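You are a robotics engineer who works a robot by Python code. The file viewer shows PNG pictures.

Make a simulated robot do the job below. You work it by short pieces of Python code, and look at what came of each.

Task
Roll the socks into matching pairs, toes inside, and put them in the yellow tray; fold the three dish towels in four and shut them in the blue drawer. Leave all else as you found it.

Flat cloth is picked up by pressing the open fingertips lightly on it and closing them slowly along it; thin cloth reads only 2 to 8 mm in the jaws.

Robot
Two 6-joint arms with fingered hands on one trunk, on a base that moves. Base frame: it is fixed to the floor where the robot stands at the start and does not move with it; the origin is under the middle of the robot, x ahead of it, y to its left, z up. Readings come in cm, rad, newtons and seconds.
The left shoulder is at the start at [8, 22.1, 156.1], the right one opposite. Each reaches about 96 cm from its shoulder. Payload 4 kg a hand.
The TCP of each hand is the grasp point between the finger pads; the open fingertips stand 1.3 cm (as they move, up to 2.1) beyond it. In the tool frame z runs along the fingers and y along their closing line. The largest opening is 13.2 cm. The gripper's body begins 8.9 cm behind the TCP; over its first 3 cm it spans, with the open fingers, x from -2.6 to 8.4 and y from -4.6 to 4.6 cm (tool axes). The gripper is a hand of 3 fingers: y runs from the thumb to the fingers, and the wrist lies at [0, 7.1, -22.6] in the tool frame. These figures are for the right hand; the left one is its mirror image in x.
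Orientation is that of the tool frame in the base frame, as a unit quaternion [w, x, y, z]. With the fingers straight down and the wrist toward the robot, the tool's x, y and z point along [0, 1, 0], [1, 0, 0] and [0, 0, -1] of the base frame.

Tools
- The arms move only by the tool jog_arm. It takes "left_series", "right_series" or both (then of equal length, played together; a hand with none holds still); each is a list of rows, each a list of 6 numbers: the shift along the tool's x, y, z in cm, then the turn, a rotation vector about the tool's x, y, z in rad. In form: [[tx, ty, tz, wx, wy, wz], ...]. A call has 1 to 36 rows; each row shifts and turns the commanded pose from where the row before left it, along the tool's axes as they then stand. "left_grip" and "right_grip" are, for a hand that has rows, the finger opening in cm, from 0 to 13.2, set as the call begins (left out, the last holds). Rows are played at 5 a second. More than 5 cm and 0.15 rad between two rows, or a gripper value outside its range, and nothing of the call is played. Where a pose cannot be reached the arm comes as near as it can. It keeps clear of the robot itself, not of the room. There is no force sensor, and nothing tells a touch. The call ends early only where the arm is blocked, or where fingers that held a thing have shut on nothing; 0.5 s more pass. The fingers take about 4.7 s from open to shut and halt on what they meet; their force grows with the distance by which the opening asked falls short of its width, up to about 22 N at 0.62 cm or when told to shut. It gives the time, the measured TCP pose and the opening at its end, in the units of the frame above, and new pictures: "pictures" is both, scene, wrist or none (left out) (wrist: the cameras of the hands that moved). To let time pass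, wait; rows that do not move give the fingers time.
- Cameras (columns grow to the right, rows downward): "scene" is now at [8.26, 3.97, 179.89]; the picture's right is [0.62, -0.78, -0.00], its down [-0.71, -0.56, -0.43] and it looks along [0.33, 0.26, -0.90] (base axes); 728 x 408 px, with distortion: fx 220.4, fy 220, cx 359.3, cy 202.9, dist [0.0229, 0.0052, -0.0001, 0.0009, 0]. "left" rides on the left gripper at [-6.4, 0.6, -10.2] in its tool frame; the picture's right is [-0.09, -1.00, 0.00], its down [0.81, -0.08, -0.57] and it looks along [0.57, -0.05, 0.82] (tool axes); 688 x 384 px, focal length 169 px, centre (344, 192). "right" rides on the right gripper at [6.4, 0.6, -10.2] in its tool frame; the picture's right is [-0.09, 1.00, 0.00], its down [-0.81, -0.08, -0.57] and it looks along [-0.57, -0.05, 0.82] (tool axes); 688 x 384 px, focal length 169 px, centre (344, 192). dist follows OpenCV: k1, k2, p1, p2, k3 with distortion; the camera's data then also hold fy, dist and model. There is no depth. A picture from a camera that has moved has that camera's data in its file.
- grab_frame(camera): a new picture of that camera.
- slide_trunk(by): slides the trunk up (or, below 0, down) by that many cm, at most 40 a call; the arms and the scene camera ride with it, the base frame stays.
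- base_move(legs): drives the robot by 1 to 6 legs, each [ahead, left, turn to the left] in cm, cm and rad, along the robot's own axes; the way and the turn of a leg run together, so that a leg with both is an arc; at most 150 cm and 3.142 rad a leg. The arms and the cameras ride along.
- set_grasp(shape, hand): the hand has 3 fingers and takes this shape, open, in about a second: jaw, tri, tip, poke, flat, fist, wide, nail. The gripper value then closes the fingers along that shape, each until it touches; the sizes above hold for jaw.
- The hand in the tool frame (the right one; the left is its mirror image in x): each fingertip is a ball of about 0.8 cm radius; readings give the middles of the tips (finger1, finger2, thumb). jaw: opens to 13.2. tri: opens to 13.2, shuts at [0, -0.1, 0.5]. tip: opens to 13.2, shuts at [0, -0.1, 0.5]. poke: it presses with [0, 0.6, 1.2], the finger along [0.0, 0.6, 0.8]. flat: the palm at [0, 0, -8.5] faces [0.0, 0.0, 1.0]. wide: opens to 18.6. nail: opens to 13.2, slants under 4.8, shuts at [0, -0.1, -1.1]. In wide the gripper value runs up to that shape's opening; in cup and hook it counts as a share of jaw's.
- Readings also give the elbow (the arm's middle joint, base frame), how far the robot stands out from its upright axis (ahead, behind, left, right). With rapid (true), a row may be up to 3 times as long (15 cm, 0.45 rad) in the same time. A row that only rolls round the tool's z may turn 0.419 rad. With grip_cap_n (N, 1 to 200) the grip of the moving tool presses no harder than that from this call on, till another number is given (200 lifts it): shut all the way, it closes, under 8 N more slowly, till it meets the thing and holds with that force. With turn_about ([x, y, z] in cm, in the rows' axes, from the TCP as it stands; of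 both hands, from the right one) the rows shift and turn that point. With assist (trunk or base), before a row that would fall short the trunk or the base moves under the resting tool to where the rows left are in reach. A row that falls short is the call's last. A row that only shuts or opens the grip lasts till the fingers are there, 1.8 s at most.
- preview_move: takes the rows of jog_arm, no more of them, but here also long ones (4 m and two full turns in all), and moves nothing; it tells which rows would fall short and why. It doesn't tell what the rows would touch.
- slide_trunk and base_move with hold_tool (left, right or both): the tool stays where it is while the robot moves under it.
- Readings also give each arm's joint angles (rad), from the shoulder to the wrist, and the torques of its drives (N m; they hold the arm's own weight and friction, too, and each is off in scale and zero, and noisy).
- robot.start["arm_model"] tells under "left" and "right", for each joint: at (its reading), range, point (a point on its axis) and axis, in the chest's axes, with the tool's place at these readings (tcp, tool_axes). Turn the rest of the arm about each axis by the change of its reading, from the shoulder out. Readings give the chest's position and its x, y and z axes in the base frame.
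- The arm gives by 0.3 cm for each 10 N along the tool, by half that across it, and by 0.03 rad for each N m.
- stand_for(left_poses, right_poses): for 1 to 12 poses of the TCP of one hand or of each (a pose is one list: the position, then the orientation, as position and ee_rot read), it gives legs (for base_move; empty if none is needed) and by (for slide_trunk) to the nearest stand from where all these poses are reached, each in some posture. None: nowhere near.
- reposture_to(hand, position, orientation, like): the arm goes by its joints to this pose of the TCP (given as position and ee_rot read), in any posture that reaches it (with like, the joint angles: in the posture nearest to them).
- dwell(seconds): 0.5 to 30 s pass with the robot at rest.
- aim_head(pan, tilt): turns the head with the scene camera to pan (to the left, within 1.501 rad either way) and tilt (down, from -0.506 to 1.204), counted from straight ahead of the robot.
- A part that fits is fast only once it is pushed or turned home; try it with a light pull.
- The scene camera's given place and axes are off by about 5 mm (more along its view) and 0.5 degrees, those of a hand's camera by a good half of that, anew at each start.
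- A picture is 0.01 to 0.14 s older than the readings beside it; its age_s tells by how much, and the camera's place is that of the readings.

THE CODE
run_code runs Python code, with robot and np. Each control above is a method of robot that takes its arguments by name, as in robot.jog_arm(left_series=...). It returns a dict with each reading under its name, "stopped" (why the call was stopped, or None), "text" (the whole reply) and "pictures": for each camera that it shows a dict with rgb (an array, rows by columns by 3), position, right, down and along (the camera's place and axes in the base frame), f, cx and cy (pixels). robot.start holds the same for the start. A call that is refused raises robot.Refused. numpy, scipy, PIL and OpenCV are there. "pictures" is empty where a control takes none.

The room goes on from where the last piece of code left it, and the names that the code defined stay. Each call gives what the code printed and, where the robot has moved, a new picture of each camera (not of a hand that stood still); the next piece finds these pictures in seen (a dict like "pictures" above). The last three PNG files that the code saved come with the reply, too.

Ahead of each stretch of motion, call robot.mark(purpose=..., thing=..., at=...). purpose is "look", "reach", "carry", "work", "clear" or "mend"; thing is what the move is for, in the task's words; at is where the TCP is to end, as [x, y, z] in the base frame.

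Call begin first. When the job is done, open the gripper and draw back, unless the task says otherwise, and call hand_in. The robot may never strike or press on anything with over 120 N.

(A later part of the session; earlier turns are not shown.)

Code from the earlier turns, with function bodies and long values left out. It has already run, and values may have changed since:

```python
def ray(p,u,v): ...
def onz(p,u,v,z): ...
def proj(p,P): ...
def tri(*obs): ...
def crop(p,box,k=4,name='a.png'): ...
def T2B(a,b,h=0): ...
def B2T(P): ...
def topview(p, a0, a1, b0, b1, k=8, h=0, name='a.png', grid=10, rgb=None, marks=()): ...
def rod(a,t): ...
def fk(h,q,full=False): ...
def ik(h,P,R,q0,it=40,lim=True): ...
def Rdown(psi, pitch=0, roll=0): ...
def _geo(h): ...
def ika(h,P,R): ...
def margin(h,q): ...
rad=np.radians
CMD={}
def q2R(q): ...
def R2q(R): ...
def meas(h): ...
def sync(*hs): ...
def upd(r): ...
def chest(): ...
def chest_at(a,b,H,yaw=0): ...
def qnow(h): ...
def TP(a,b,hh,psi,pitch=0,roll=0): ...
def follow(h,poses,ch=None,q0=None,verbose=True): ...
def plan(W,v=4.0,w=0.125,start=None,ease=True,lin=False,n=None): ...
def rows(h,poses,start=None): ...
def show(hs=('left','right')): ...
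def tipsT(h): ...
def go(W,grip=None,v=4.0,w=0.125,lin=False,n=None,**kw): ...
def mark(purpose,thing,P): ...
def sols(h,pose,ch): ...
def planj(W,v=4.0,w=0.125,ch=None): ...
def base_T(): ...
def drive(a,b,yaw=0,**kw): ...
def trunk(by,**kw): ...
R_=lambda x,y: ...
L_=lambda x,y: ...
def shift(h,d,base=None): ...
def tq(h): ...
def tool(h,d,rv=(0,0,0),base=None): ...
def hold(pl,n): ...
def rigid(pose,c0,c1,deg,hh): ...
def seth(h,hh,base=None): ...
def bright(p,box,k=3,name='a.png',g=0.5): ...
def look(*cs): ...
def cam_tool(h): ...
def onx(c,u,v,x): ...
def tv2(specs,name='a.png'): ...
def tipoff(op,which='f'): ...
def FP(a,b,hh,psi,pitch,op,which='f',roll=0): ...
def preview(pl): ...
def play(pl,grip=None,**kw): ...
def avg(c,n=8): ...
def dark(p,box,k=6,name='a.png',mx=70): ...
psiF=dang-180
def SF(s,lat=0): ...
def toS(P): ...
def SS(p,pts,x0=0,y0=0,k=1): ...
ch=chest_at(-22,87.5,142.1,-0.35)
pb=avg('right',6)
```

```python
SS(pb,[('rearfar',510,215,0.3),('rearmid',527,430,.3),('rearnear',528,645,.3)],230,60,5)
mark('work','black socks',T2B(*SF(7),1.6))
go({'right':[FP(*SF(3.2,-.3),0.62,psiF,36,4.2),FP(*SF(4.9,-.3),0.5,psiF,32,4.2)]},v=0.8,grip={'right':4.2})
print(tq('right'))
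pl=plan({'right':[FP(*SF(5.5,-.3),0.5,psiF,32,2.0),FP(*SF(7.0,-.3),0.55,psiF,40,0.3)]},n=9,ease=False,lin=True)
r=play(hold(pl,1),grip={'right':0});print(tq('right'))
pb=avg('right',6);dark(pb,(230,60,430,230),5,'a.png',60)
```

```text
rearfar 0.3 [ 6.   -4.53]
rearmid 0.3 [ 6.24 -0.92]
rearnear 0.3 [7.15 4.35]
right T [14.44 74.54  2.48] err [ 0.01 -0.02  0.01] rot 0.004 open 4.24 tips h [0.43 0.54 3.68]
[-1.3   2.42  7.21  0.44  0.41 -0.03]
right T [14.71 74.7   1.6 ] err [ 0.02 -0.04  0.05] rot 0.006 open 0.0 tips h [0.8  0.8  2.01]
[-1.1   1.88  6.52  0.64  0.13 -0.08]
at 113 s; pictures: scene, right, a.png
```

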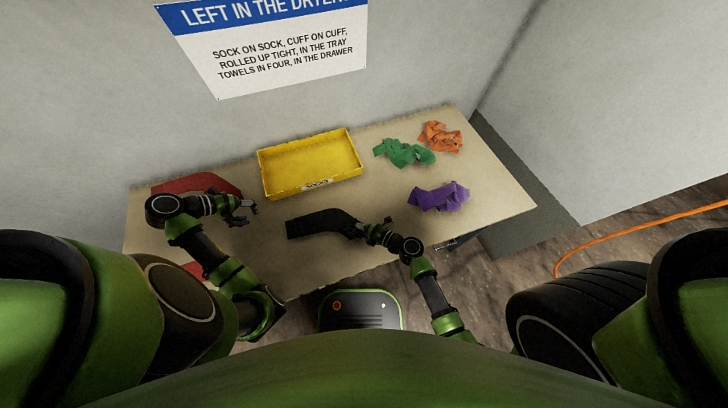

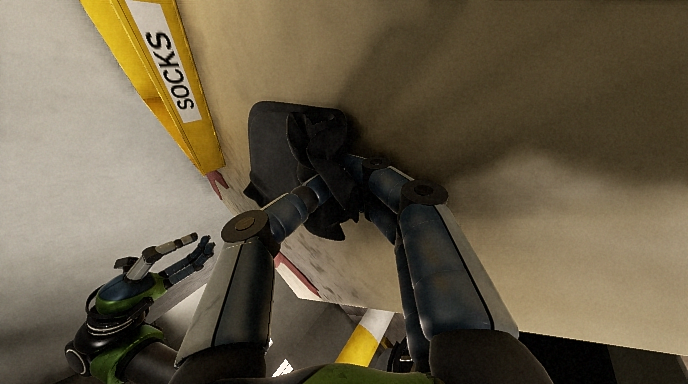

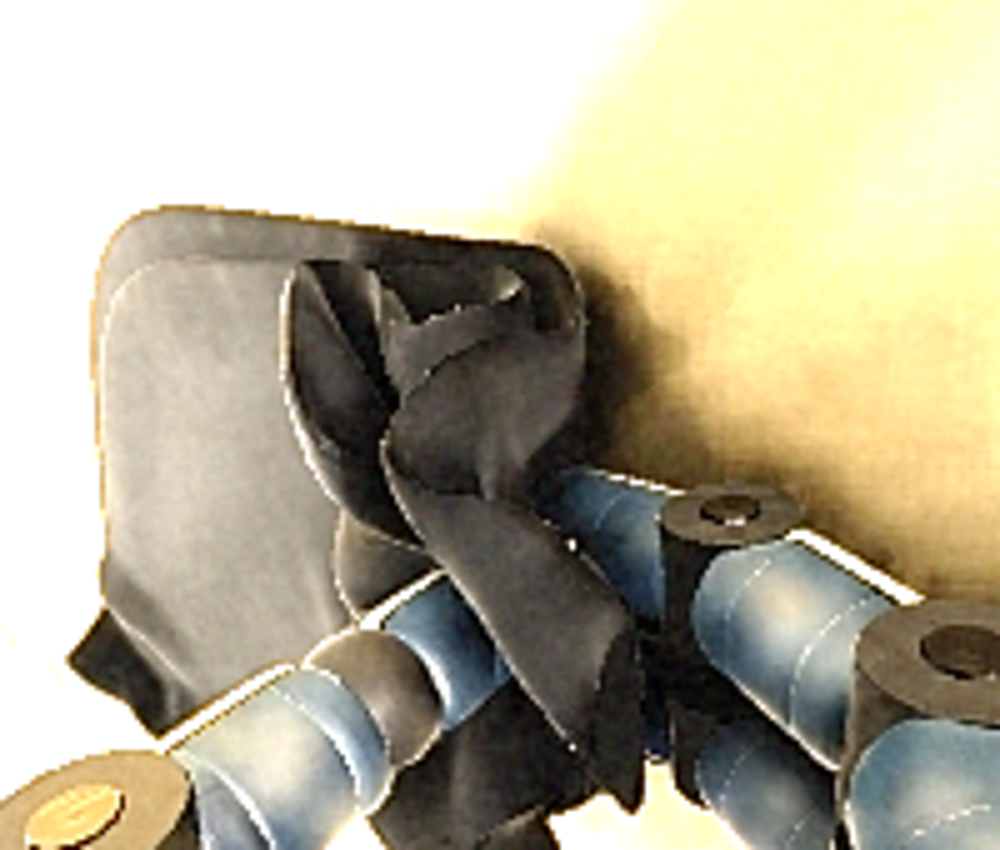

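```python
def arc(s_from,s_to,apex,hend,p0,p1,lat=(0,0),psi=(None,None),n=4):
    W=[];h0=B2T(CMD['right'][0])[2]
    for t in np.linspace(0,1,n+1)[1:]:
        th=np.pi*t;s=s_from+(s_to-s_from)*(1-np.cos(th))/2;hb=h0+(hend-h0)*t;hh=hb+(apex-(h0+hend)/2)*np.sin(th)
        tt=min(1,t*1.1);W.append(TP(*SF(s,lat[0]+(lat[1]-lat[0])*t),hh,(psi[0] or psiF)+((psi[1] or psiF)-(psi[0] or psiF))*t,p0+(p1-p0)*tt))
    return W
mark('work','black socks',T2B(*SF(14),2.9))
r=go({'right':arc(7.4,14.2,4.8,2.9,40,-55,(-.3,-.3),n=6)},v=1.2)
print(tq('right'))
pb=avg('right',6);dark(pb,(230,60,430,230),5,'a.png',60)
```

```text
right T [20.29 78.72  2.86] err [ 0.05  0.02 -0.04] rot 0.003 open 0.0 tips h [2.94 2.88 1.94]
[-1.18 19.15  5.36 -0.15  0.01 -0.02]
at 119 s; pictures: scene, right, a.png
```

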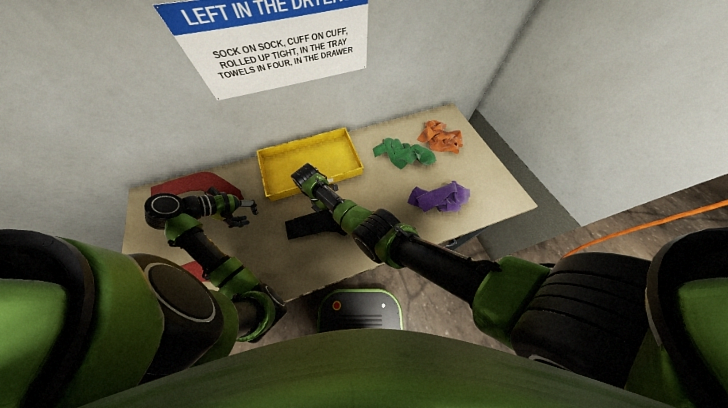

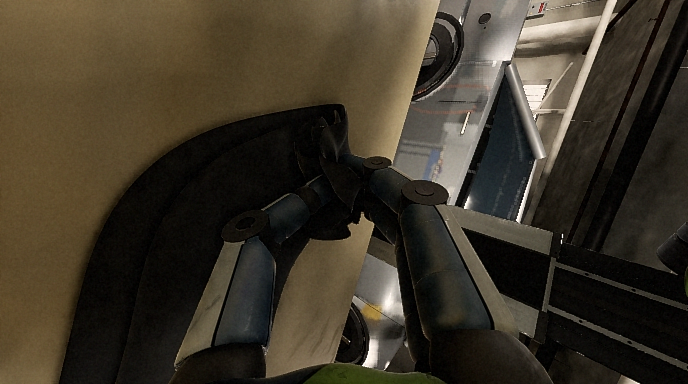

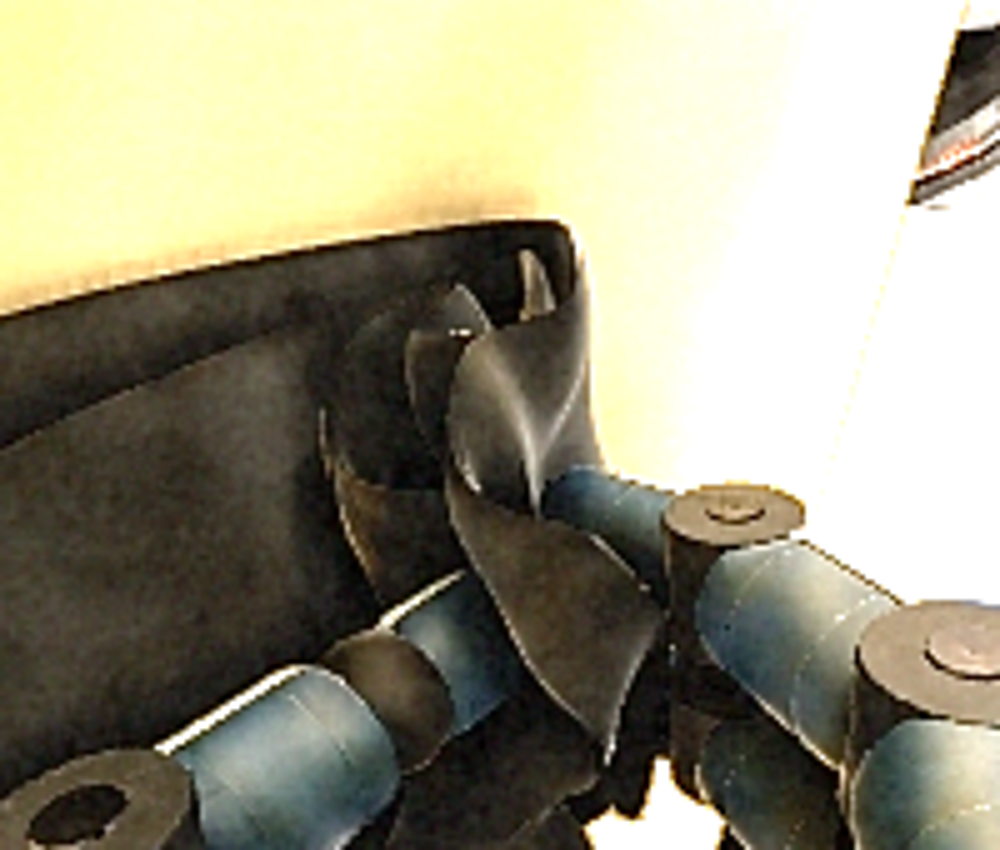

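```python
SS(pb,[('crease',565,222,.4)],230,60,5)
def release(psi,op=3.0,back=None,out=3.8):
    P,R=CMD['right'];t=B2T(P+R@tipoff(0,'t'));d=-np.array([np.cos(rad(psi)),np.sin(rad(psi))]);a=t[:2]
    pl=plan({'right':[FP(*(a+0.3*d),t[2]-0.1,psi,-52,2.5,'t')]},n=6,ease=False)
    play(pl,grip={'right':op},quiet=True)
    W=[FP(*(a+out*d),t[2]-0.1,psi,-50,op,'t'),FP(*(a+(out+1.7)*d),t[2]+3.2,psi,-35,op,'t')]+back
    return go({'right':W},v=[1.2,1.5]+[2.2]*len(back))
r=release(psiF,3.5,[TP(*SF(13),7.8,psiF+4,15)])
pb=avg('right',6);dark(pb,(250,60,450,230),5,'a.png',60)
```

```text
crease 0.4 [10.13 -4.72]
right T [19.07 78.13  7.83] err [-0.03 -0.11  0.03] rot 0.003 open 3.51 tips h [6.66 6.6  8.09]
at 125 s; pictures: scene, right, a.png
```

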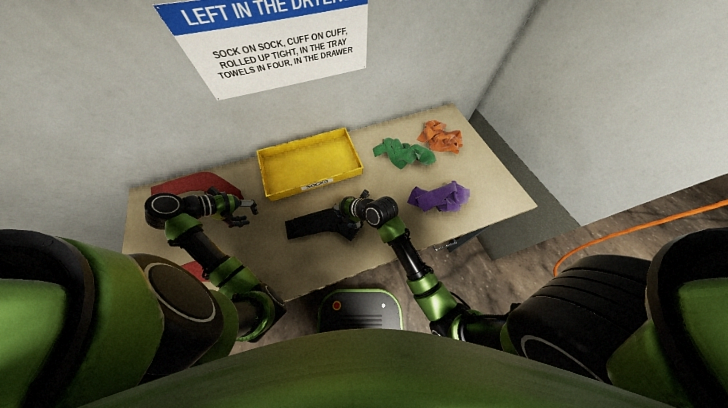

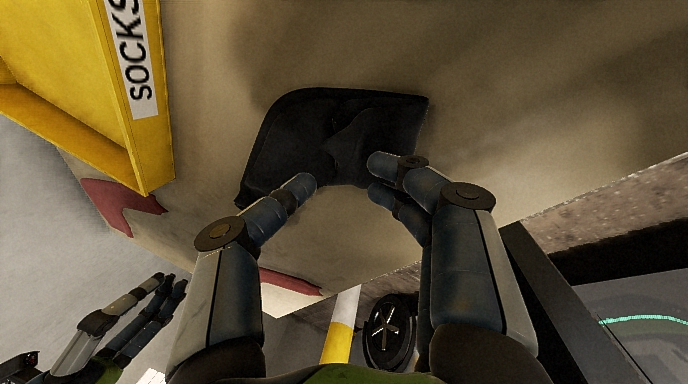

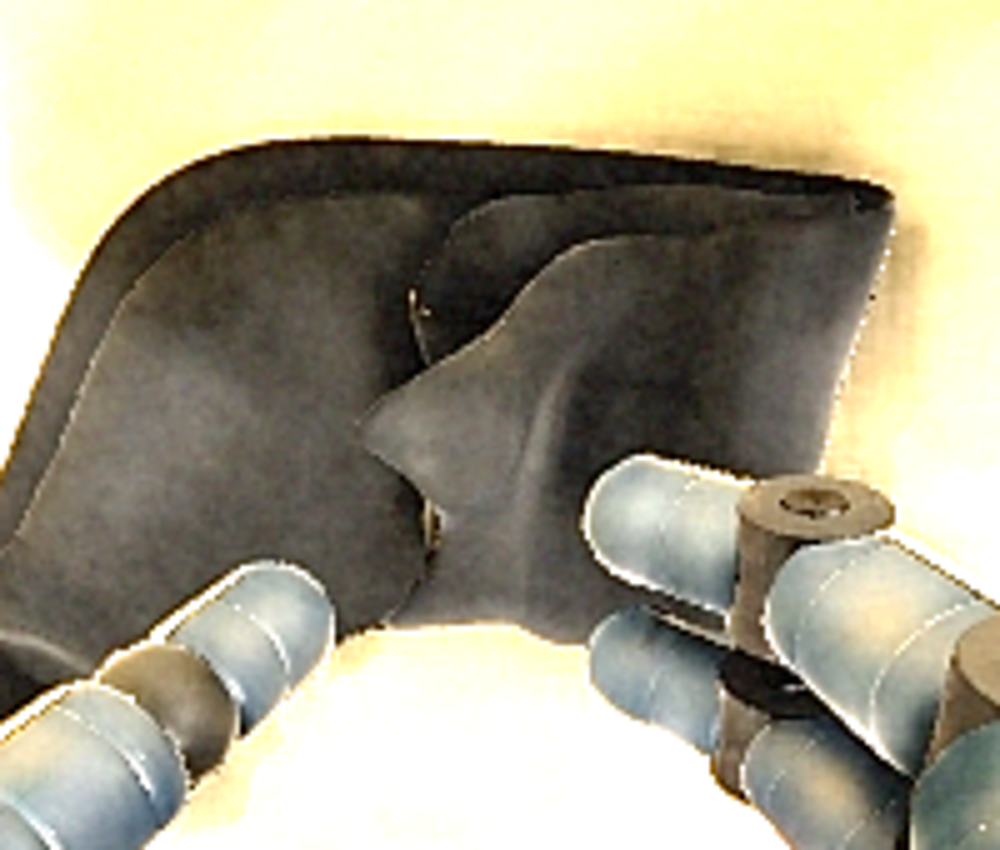

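```python
SS(pb,[('foldfar',893,195,.2),('foldmid',822,465,.4),('tipfar',360,432,1.),('tipfar',360,432,2.),('notch',440,530,1.),('notch',440,530,2.),('tipnear',385,625,1.),('innerend',410,295,1.),('shoulder',585,243,1.2),('innersh',490,203,.8),('inneredge',520,625,1.)],250,60,5)
sc=avg('scene',8);tv2([(sc,(4,36,66,106),22,0.5,.55)],'a.png')
pa=avg('left',6);dark(pa,(380,130,540,290),6,'b.png',70)
```

```text
foldfar 0.2 [ 7.56 -4.47]
foldmid 0.4 [7.7  0.26]
tipfar 1.0 [17.27  0.1 ]
tipfar 2.0 [16.85 -0.32]
notch 1.0 [15.56  2.28]
notch 2.0 [15.23  1.73]
tipnear 1.0 [17.14  5.13]
innerend 1.0 [15.93 -2.76]
shoulder 1.2 [12.55 -3.79]
innersh 0.8 [14.37 -4.34]
inneredge 1.0 [13.66  4.61]
at 125 s; pictures: a.png, b.png
```

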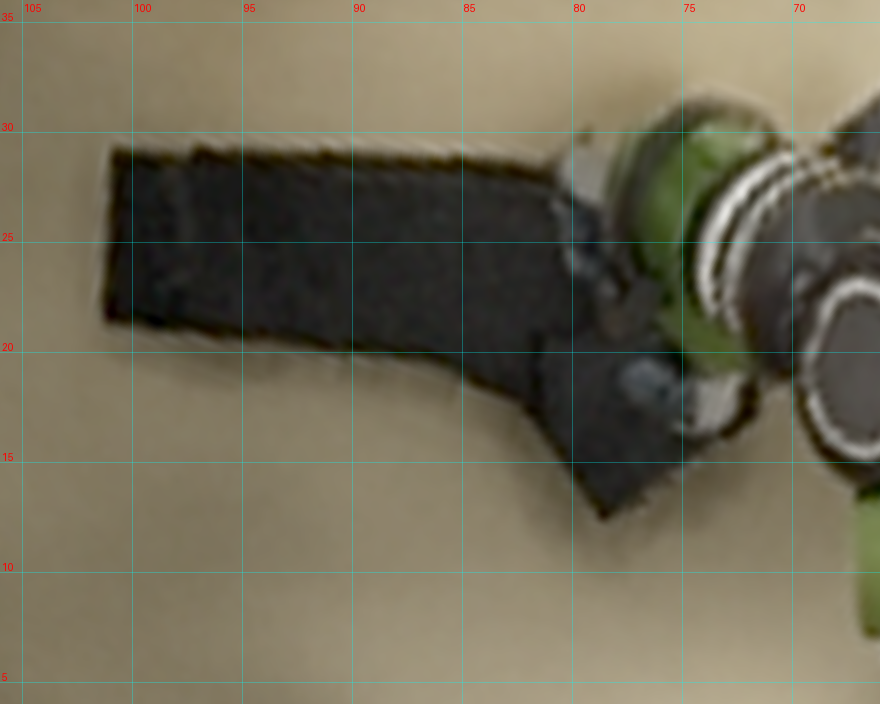

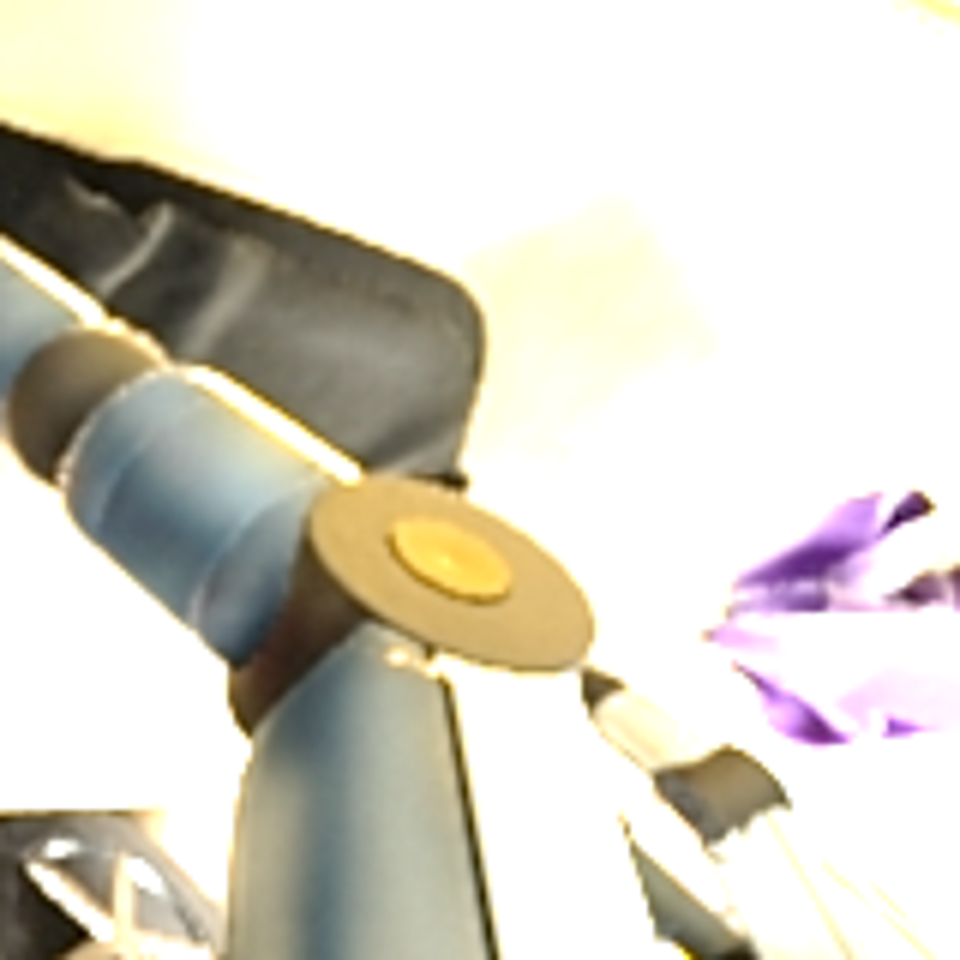

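```python
mark('mend','black socks',T2B(*SF(16,1),2))
r=go({'right':[FP(*SF(20,1.0),3.5,psiF+3,-30,3.5,'t'),FP(*SF(19.0,1.0),1.15,psiF+3,-42,3.5,'t'),FP(*SF(17.3,1.0),1.05,psiF+3,-42,3.5,'t')]},v=[2,1,0.6])
print(tq('right'))
pb=avg('right',6);dark(pb,(250,70,450,240),5,'a.png',60)
```

```text
right T [20.67 80.49  3.2 ] err [-0.04 -0.03  0.07] rot 0.005 open 3.51 tips h [4.54 4.53 1.15]
[-0.89 16.72  6.54 -0.12 -0.1  -0.07]
at 129 s; pictures: scene, right, a.png
```

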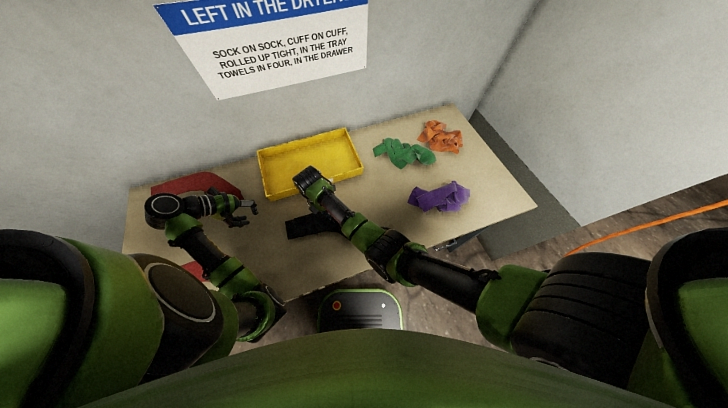

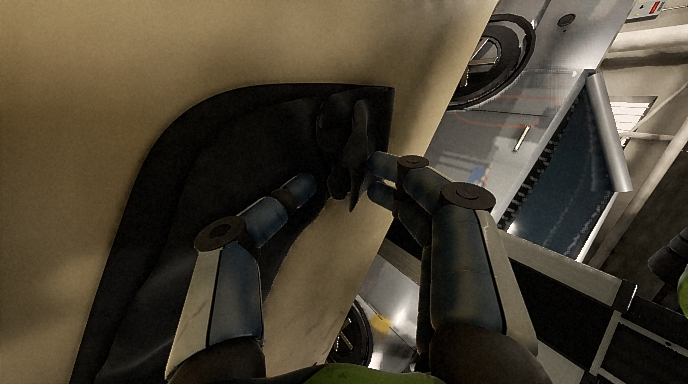

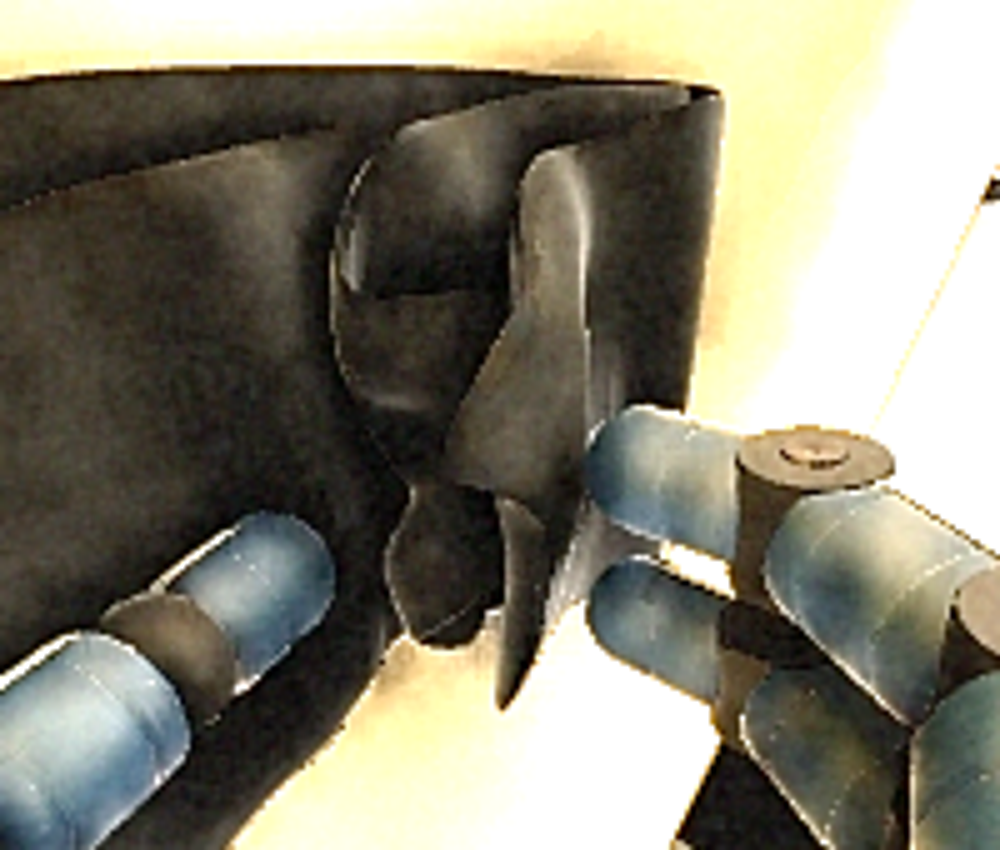

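```python
pl=plan({'right':[FP(*SF(15.4,1.2),1.05,psiF+3,-42,2.4,'t'),FP(*SF(14.2,1.2),1.25,psiF+3,-46,0.2,'t')]},n=8,ease=False,lin=True)
r=play(hold(pl,1),grip={'right':0});print(tq('right'))
pb=avg('right',6);dark(pb,(250,70,450,240),5,'a.png',60)
r=go({'right':[FP(*SF(13.2,1.0),2.6,psiF+2,-46,0,'t'),FP(*SF(9.5,0.2),3.0,psiF,-48,0,'t'),FP(*SF(7.4,-0.4),2.0,psiF-1,-52,0,'t')]},v=1.0)
pb=avg('right',6);dark(pb,(250,70,450,240),5,'b.png',60)
```

```text
right T [19.02 79.63  2.37] err [-0.06 -0.06  0.12] rot 0.005 open 0.0 tips h [2.36 2.31 1.67]
[-0.9  16.69  6.02 -0.08 -0.02 -0.06]
right T [14.52 74.5   3.13] err [-0.07 -0.05  0.17] rot 0.006 open 0.0 tips h [3.21 3.16 2.44]
at 136 s; pictures: scene, right, a.png, b.png
```

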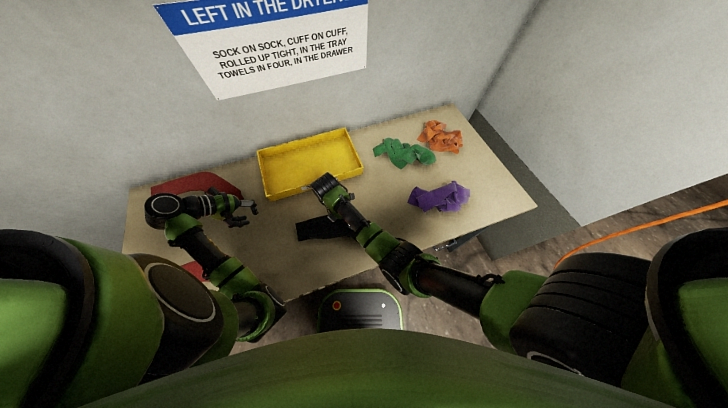

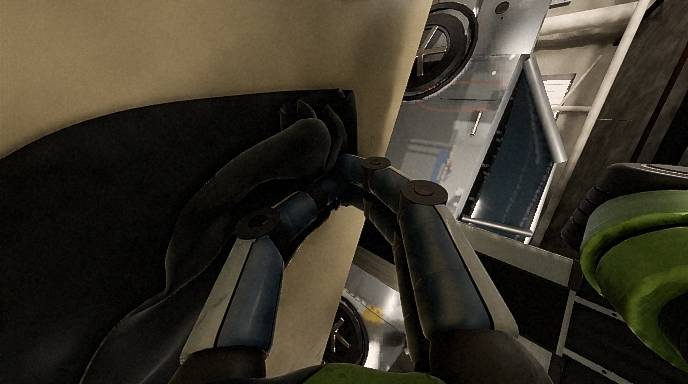

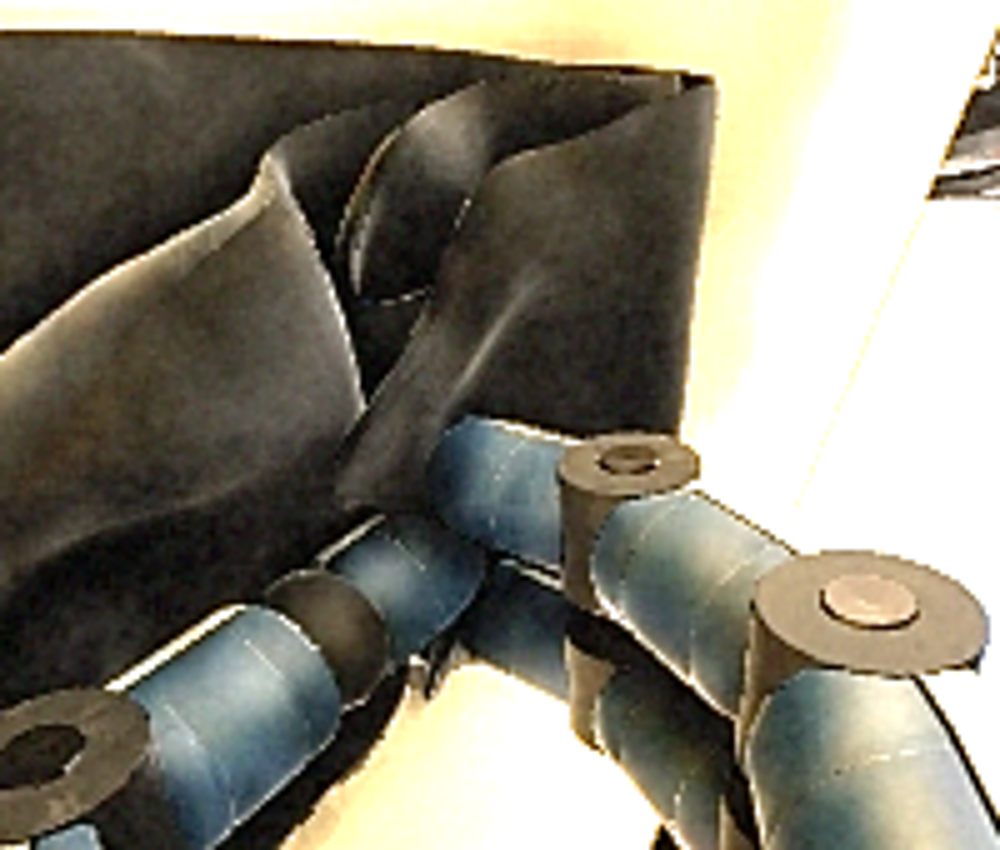

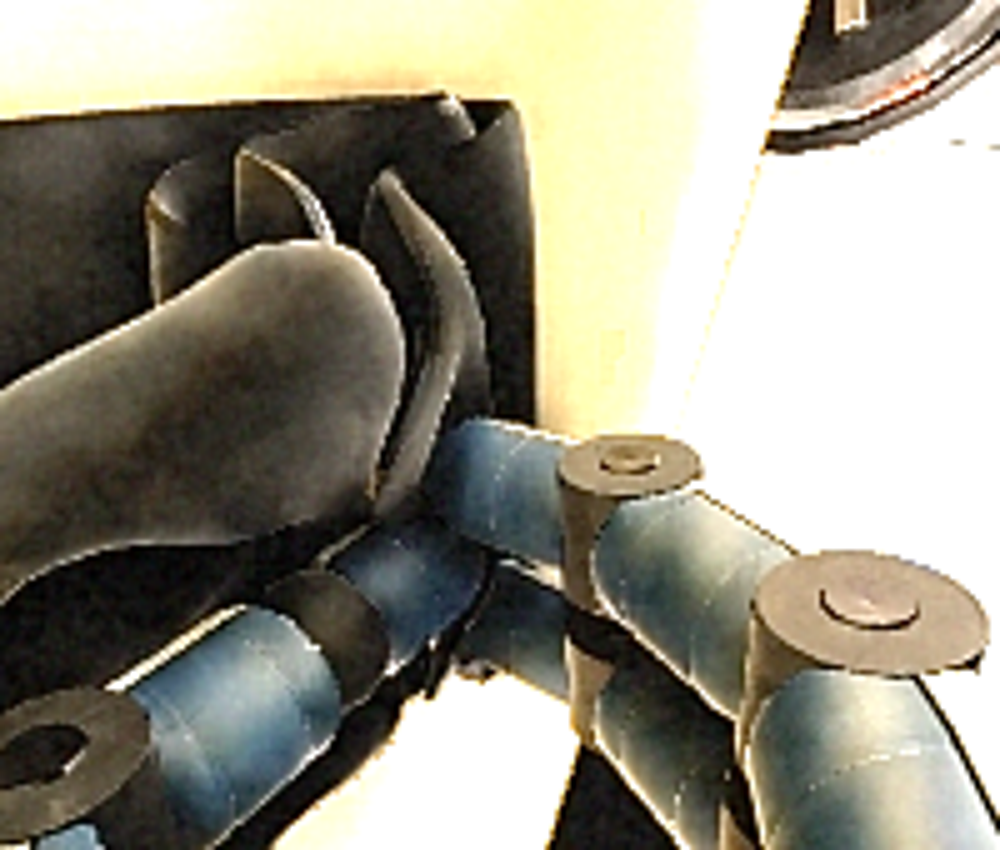

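```python
mark('mend','black socks',T2B(*SF(8),11))
pl=plan({'right':[FP(*SF(7.8,-.4),2.4,psiF,-45,3,'t')]},n=6,ease=False)
play(pl,grip={'right':4},quiet=True)
r=go({'right':[FP(*SF(10.5,-.4),5.5,psiF,-35,4,'t'),TP(*SF(6,-5),11,psiF,10)]},v=[1.3,2.2])
pb=avg('right',6);dark(pb,(200,40,460,240),4,'a.png',60)
sc=avg('scene',8);tv2([(sc,(0,36,62,106),20,0.5,.55)],'b.png')
```

```text
right T [16.34 70.02 11.12] err [ 0.04 -0.09  0.12] rot 0.002 open 4.11 tips h [10.16 10.09 11.16]
at 141 s; pictures: scene, right, a.png, b.png
```

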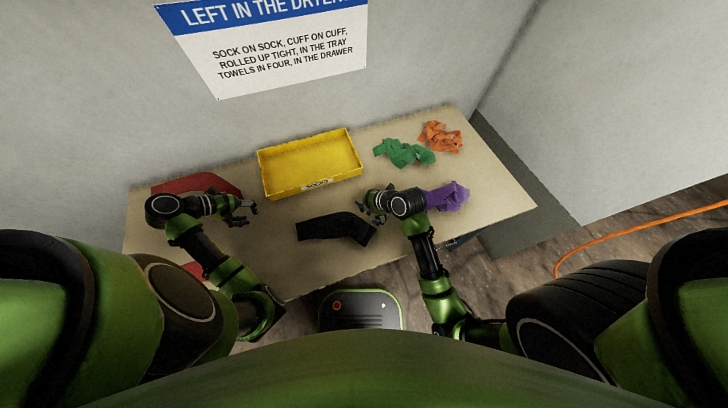

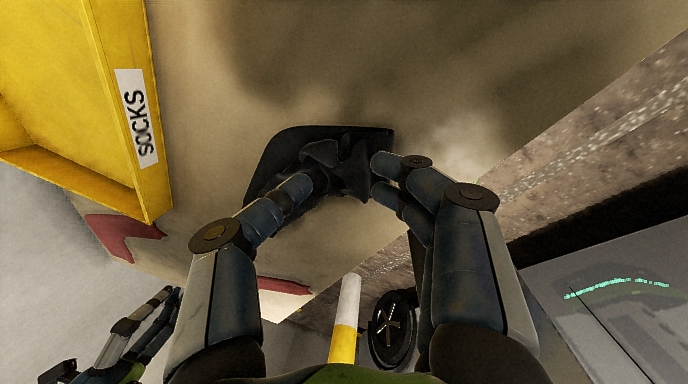

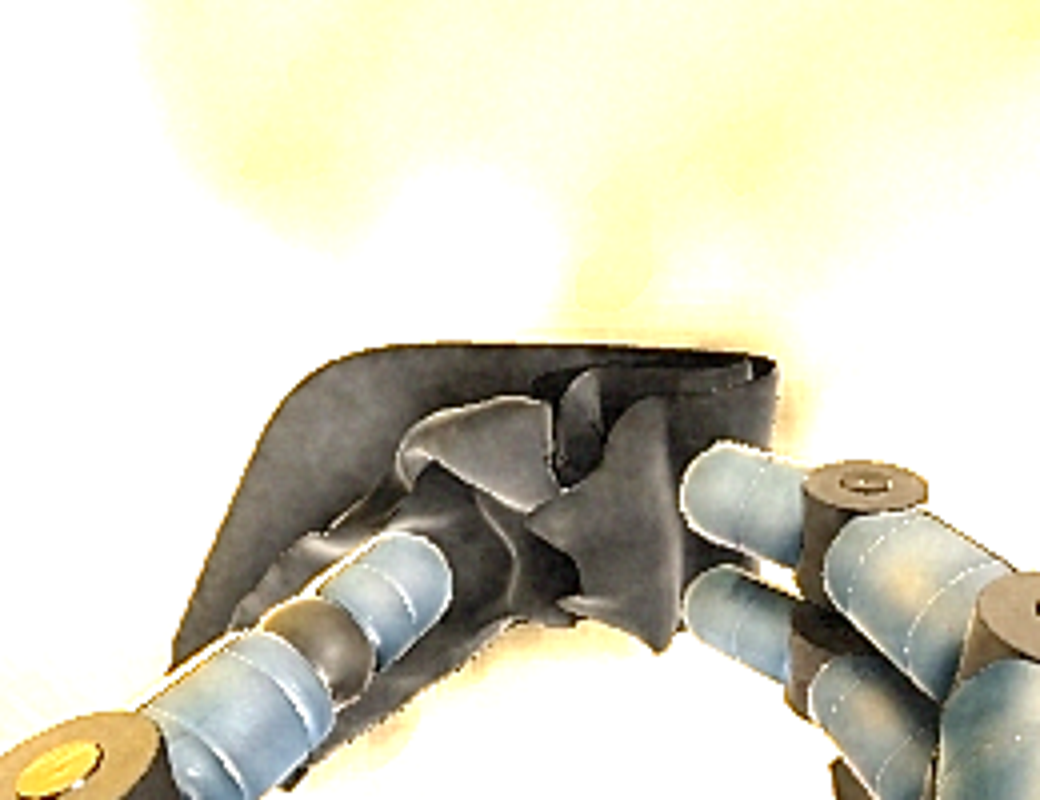

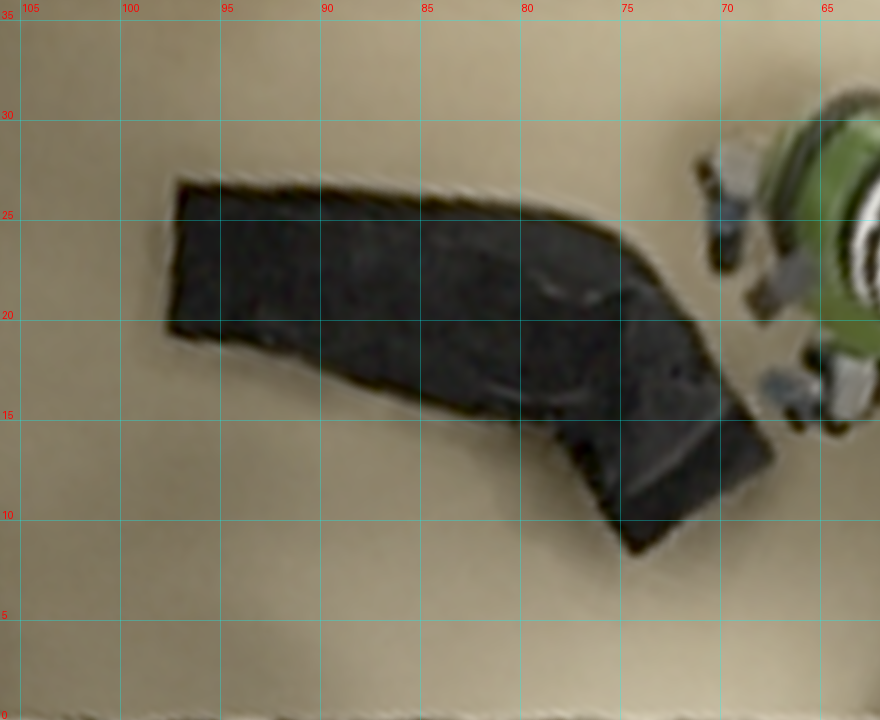

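```python
mark('mend','black socks',T2B(18,76,10))
r=go({'right':[TP(14.5,79,10.5,-125,5)]},v=2.5,grip={'right':6})
pc=avg('right',8);dark(pc,(150,10,480,230),4,'a.png',60)
def tvd(p,box,k,hh,mx,name):
    topview(p,*box,k,h=hh,name=name,grid=2 if k>=25 else 5,rgb=(255*np.clip(p.get('rgbf',p['rgb'])/mx,0,1)**0.8).astype(np.uint8))
tvd(pc,(4,32,64,100),30,0.5,60,'b.png')
```

```text
right T [14.47 78.94 10.62] err [-0.04 -0.05  0.12] rot 0.006 open 5.98 tips h [ 9.8   9.7  10.54]
at 142 s; pictures: scene, right, a.png, b.png
```

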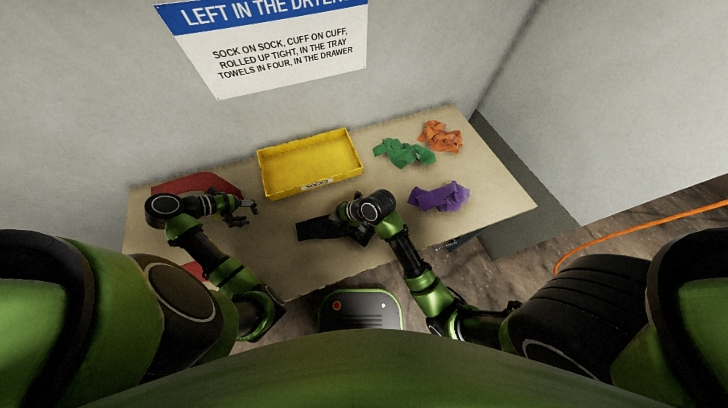

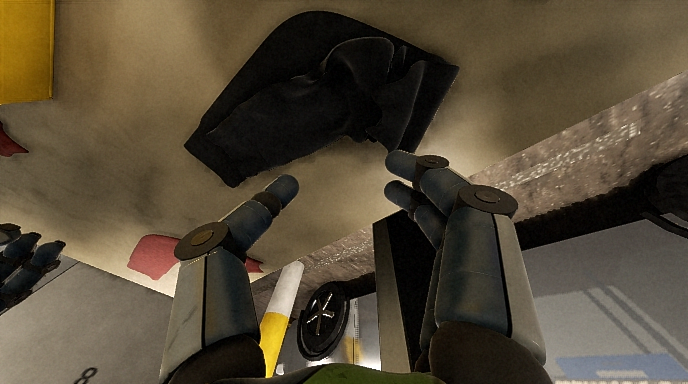

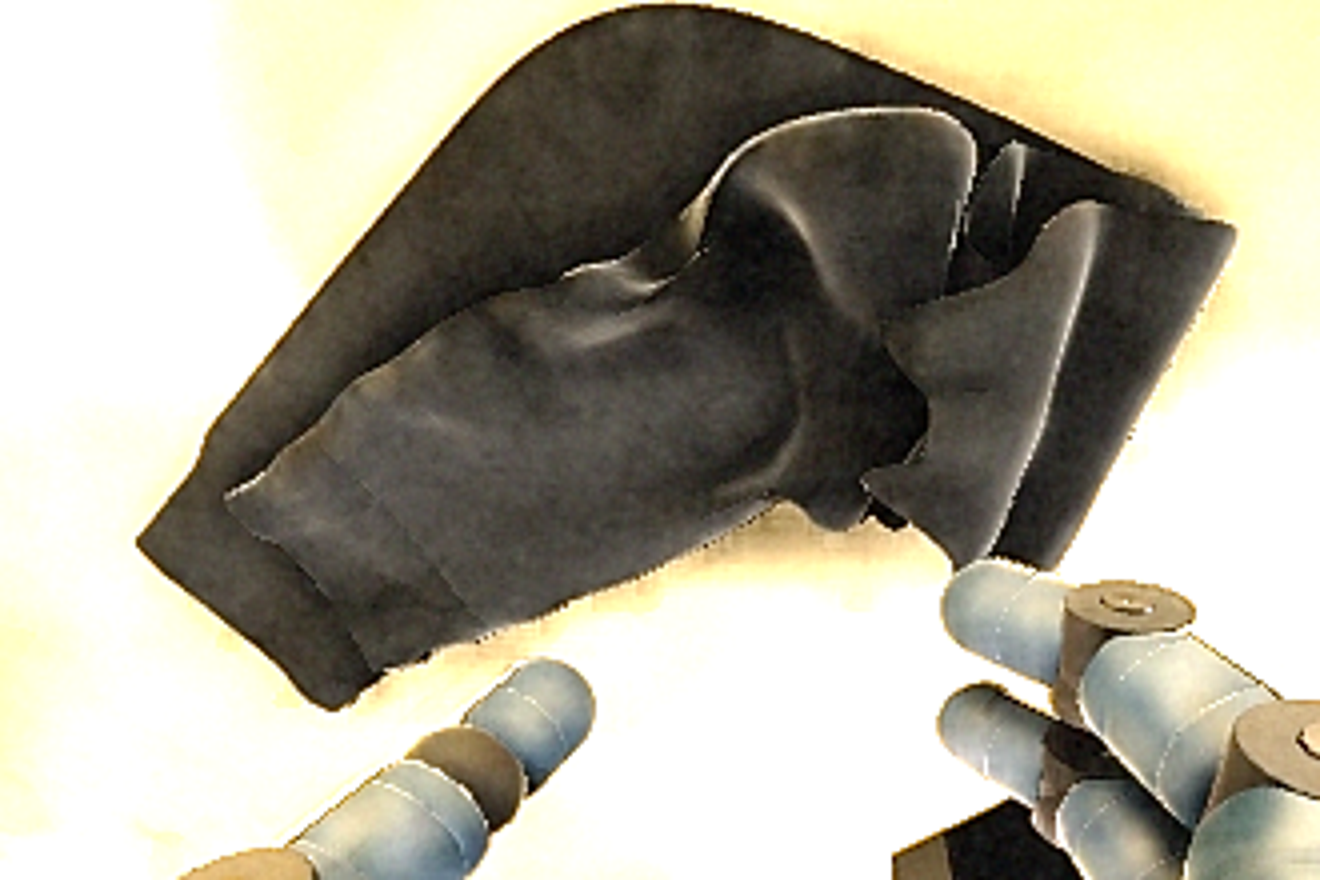

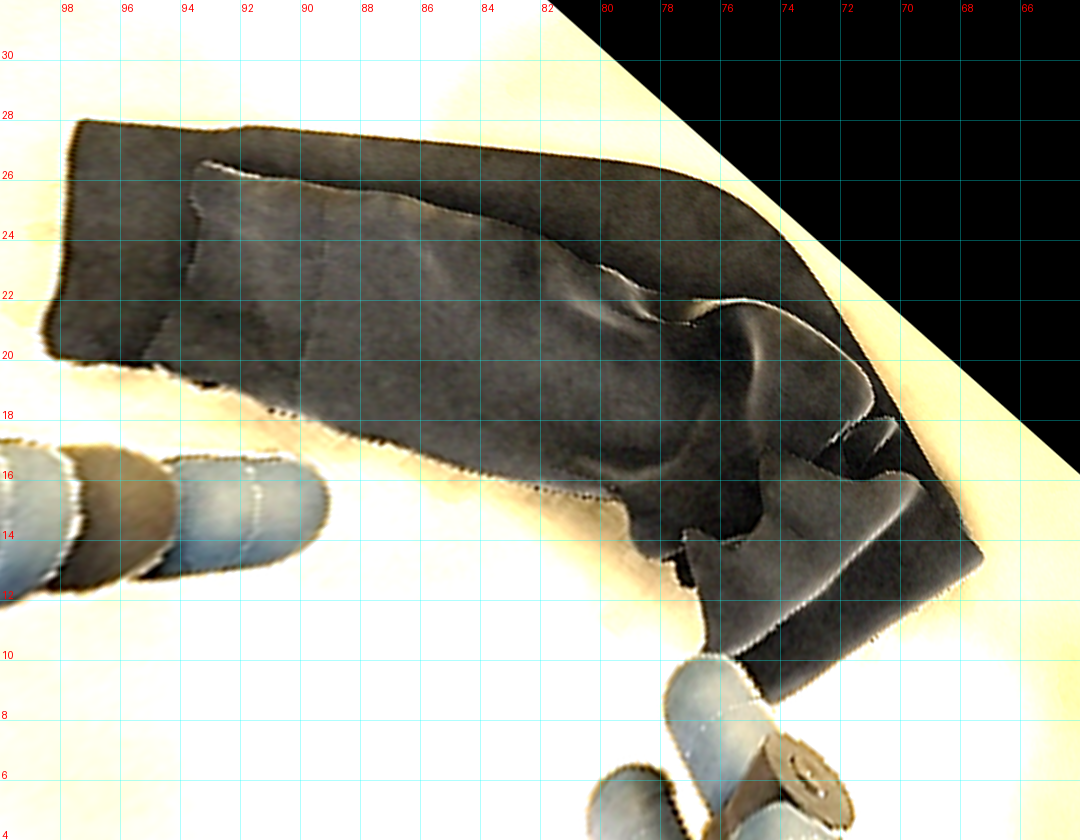

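```python
mark('mend','black socks',T2B(23.5,96,1))
pinR=FP(24.7,78.8,0.45,-120,-22,0.3,'t')
l0=FP(22.6,91.3,0.8,88,20,2.5)
r=go({'right':[shift('right',[-0.5,0,3.5],pinR),pinR],'left':[shift('left',[0,0.5,3],l0),l0]},v=[3,0.8],grip={'right':0.3})
print(tq('left'),tq('right'))
r=go({'left':[FP(23.5,95.6,0.78,88,20,2.5)]},v=0.55)
print(tq('left'),tq('right'))
pa=avg('left',6);dark(pa,(220,60,600,320),3,'a.png',60)
pc=avg('right',6);dark(pc,(150,60,530,320),3,'b.png',60)
```

```text
right T [24.27 77.98  1.35] err [-0.04 -0.13  0.12] rot 0.005 open 0.34 tips h [1.19 1.2  0.68]
left T [22.61 89.57  1.99] err [ 0.07 -0.01  0.01] rot 0.006 open 2.42 tips h [0.7  0.77 2.35]
[-0.02  4.41  6.19  0.68  0.04  0.03] [-0.82 14.84  6.69  0.16  0.3  -0.05]
left T [23.45 93.8   1.98] err [ 0.   -0.08  0.02] rot 0.004 open 2.52 tips h [0.81 0.82 2.34]
[ 1.15  6.08  6.33  0.62 -0.13  0.07] [-1.07 13.74  6.36  0.12  0.35 -0.04]
at 148 s; pictures: scene, right, left, a.png, b.png
```

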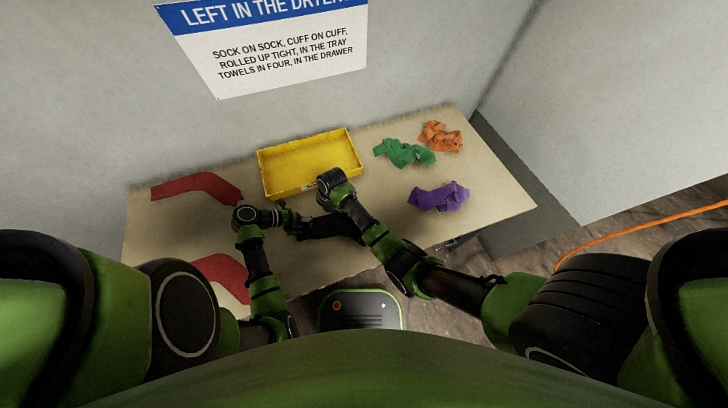

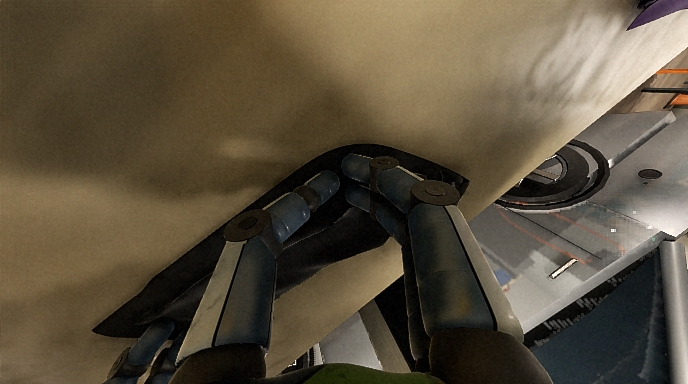

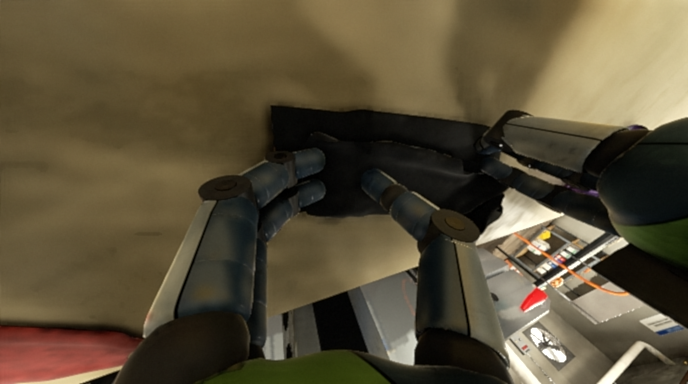

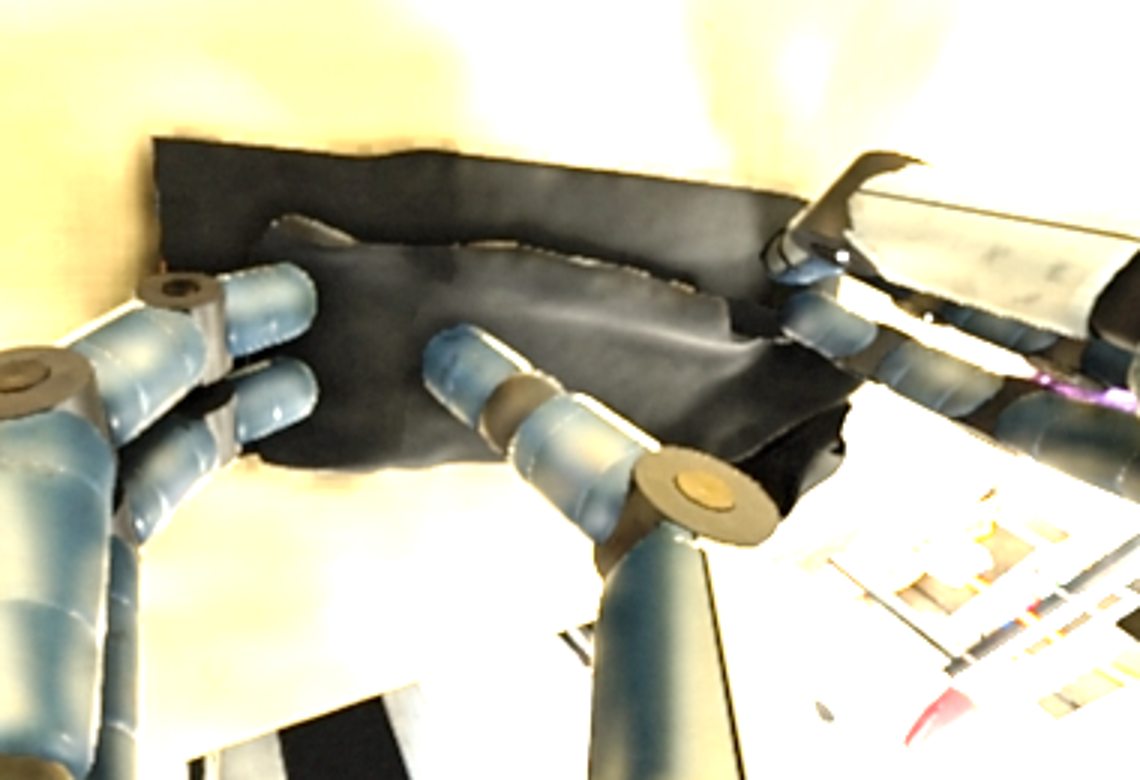

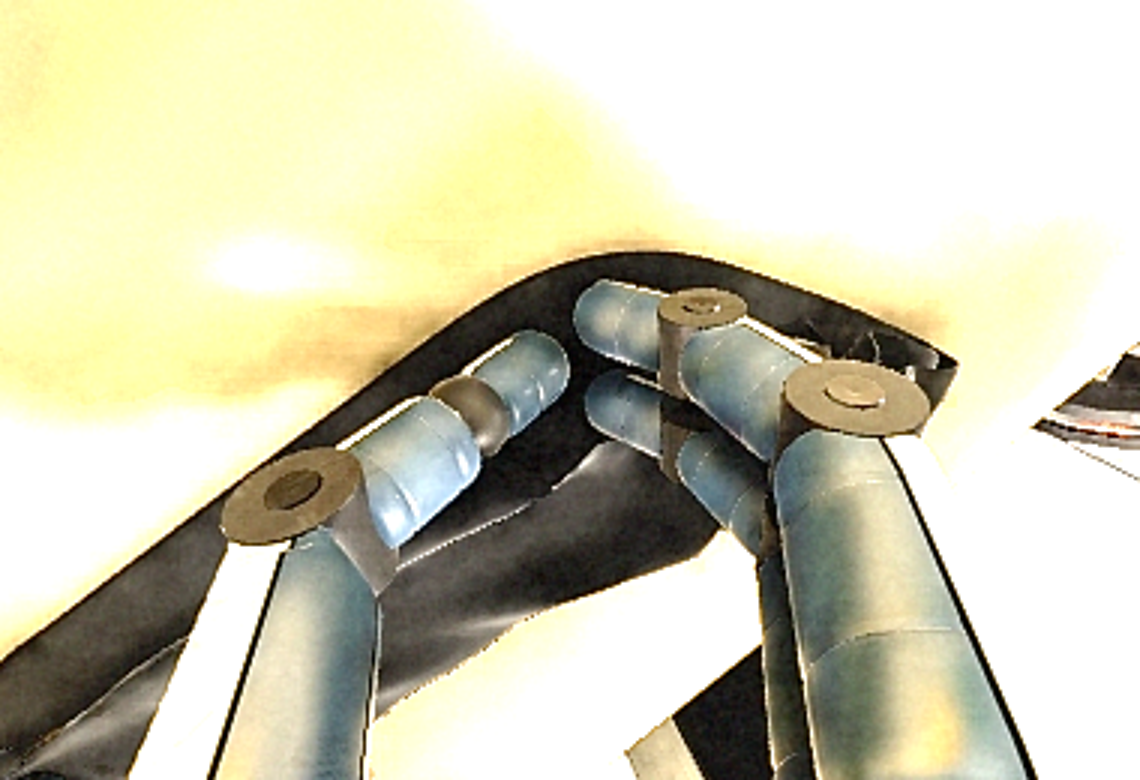

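```python
r=go({'right':[shift('right',[0,0,3.5]),TP(15.5,78,10,-128,3)]},v=[1.5,2.5],grip={'right':4})
pc=avg('right',8);dark(pc,(150,10,480,230),4,'a.png',60)
tvd(pc,(4,32,64,100),30,0.5,60,'b.png')
```

```text
right T [15.51 77.89 10.1 ] err [-0.   -0.11  0.1 ] rot 0.008 open 4.08 tips h [9.45 9.47 9.8 ]
at 151 s; pictures: scene, right, a.png, b.png
```

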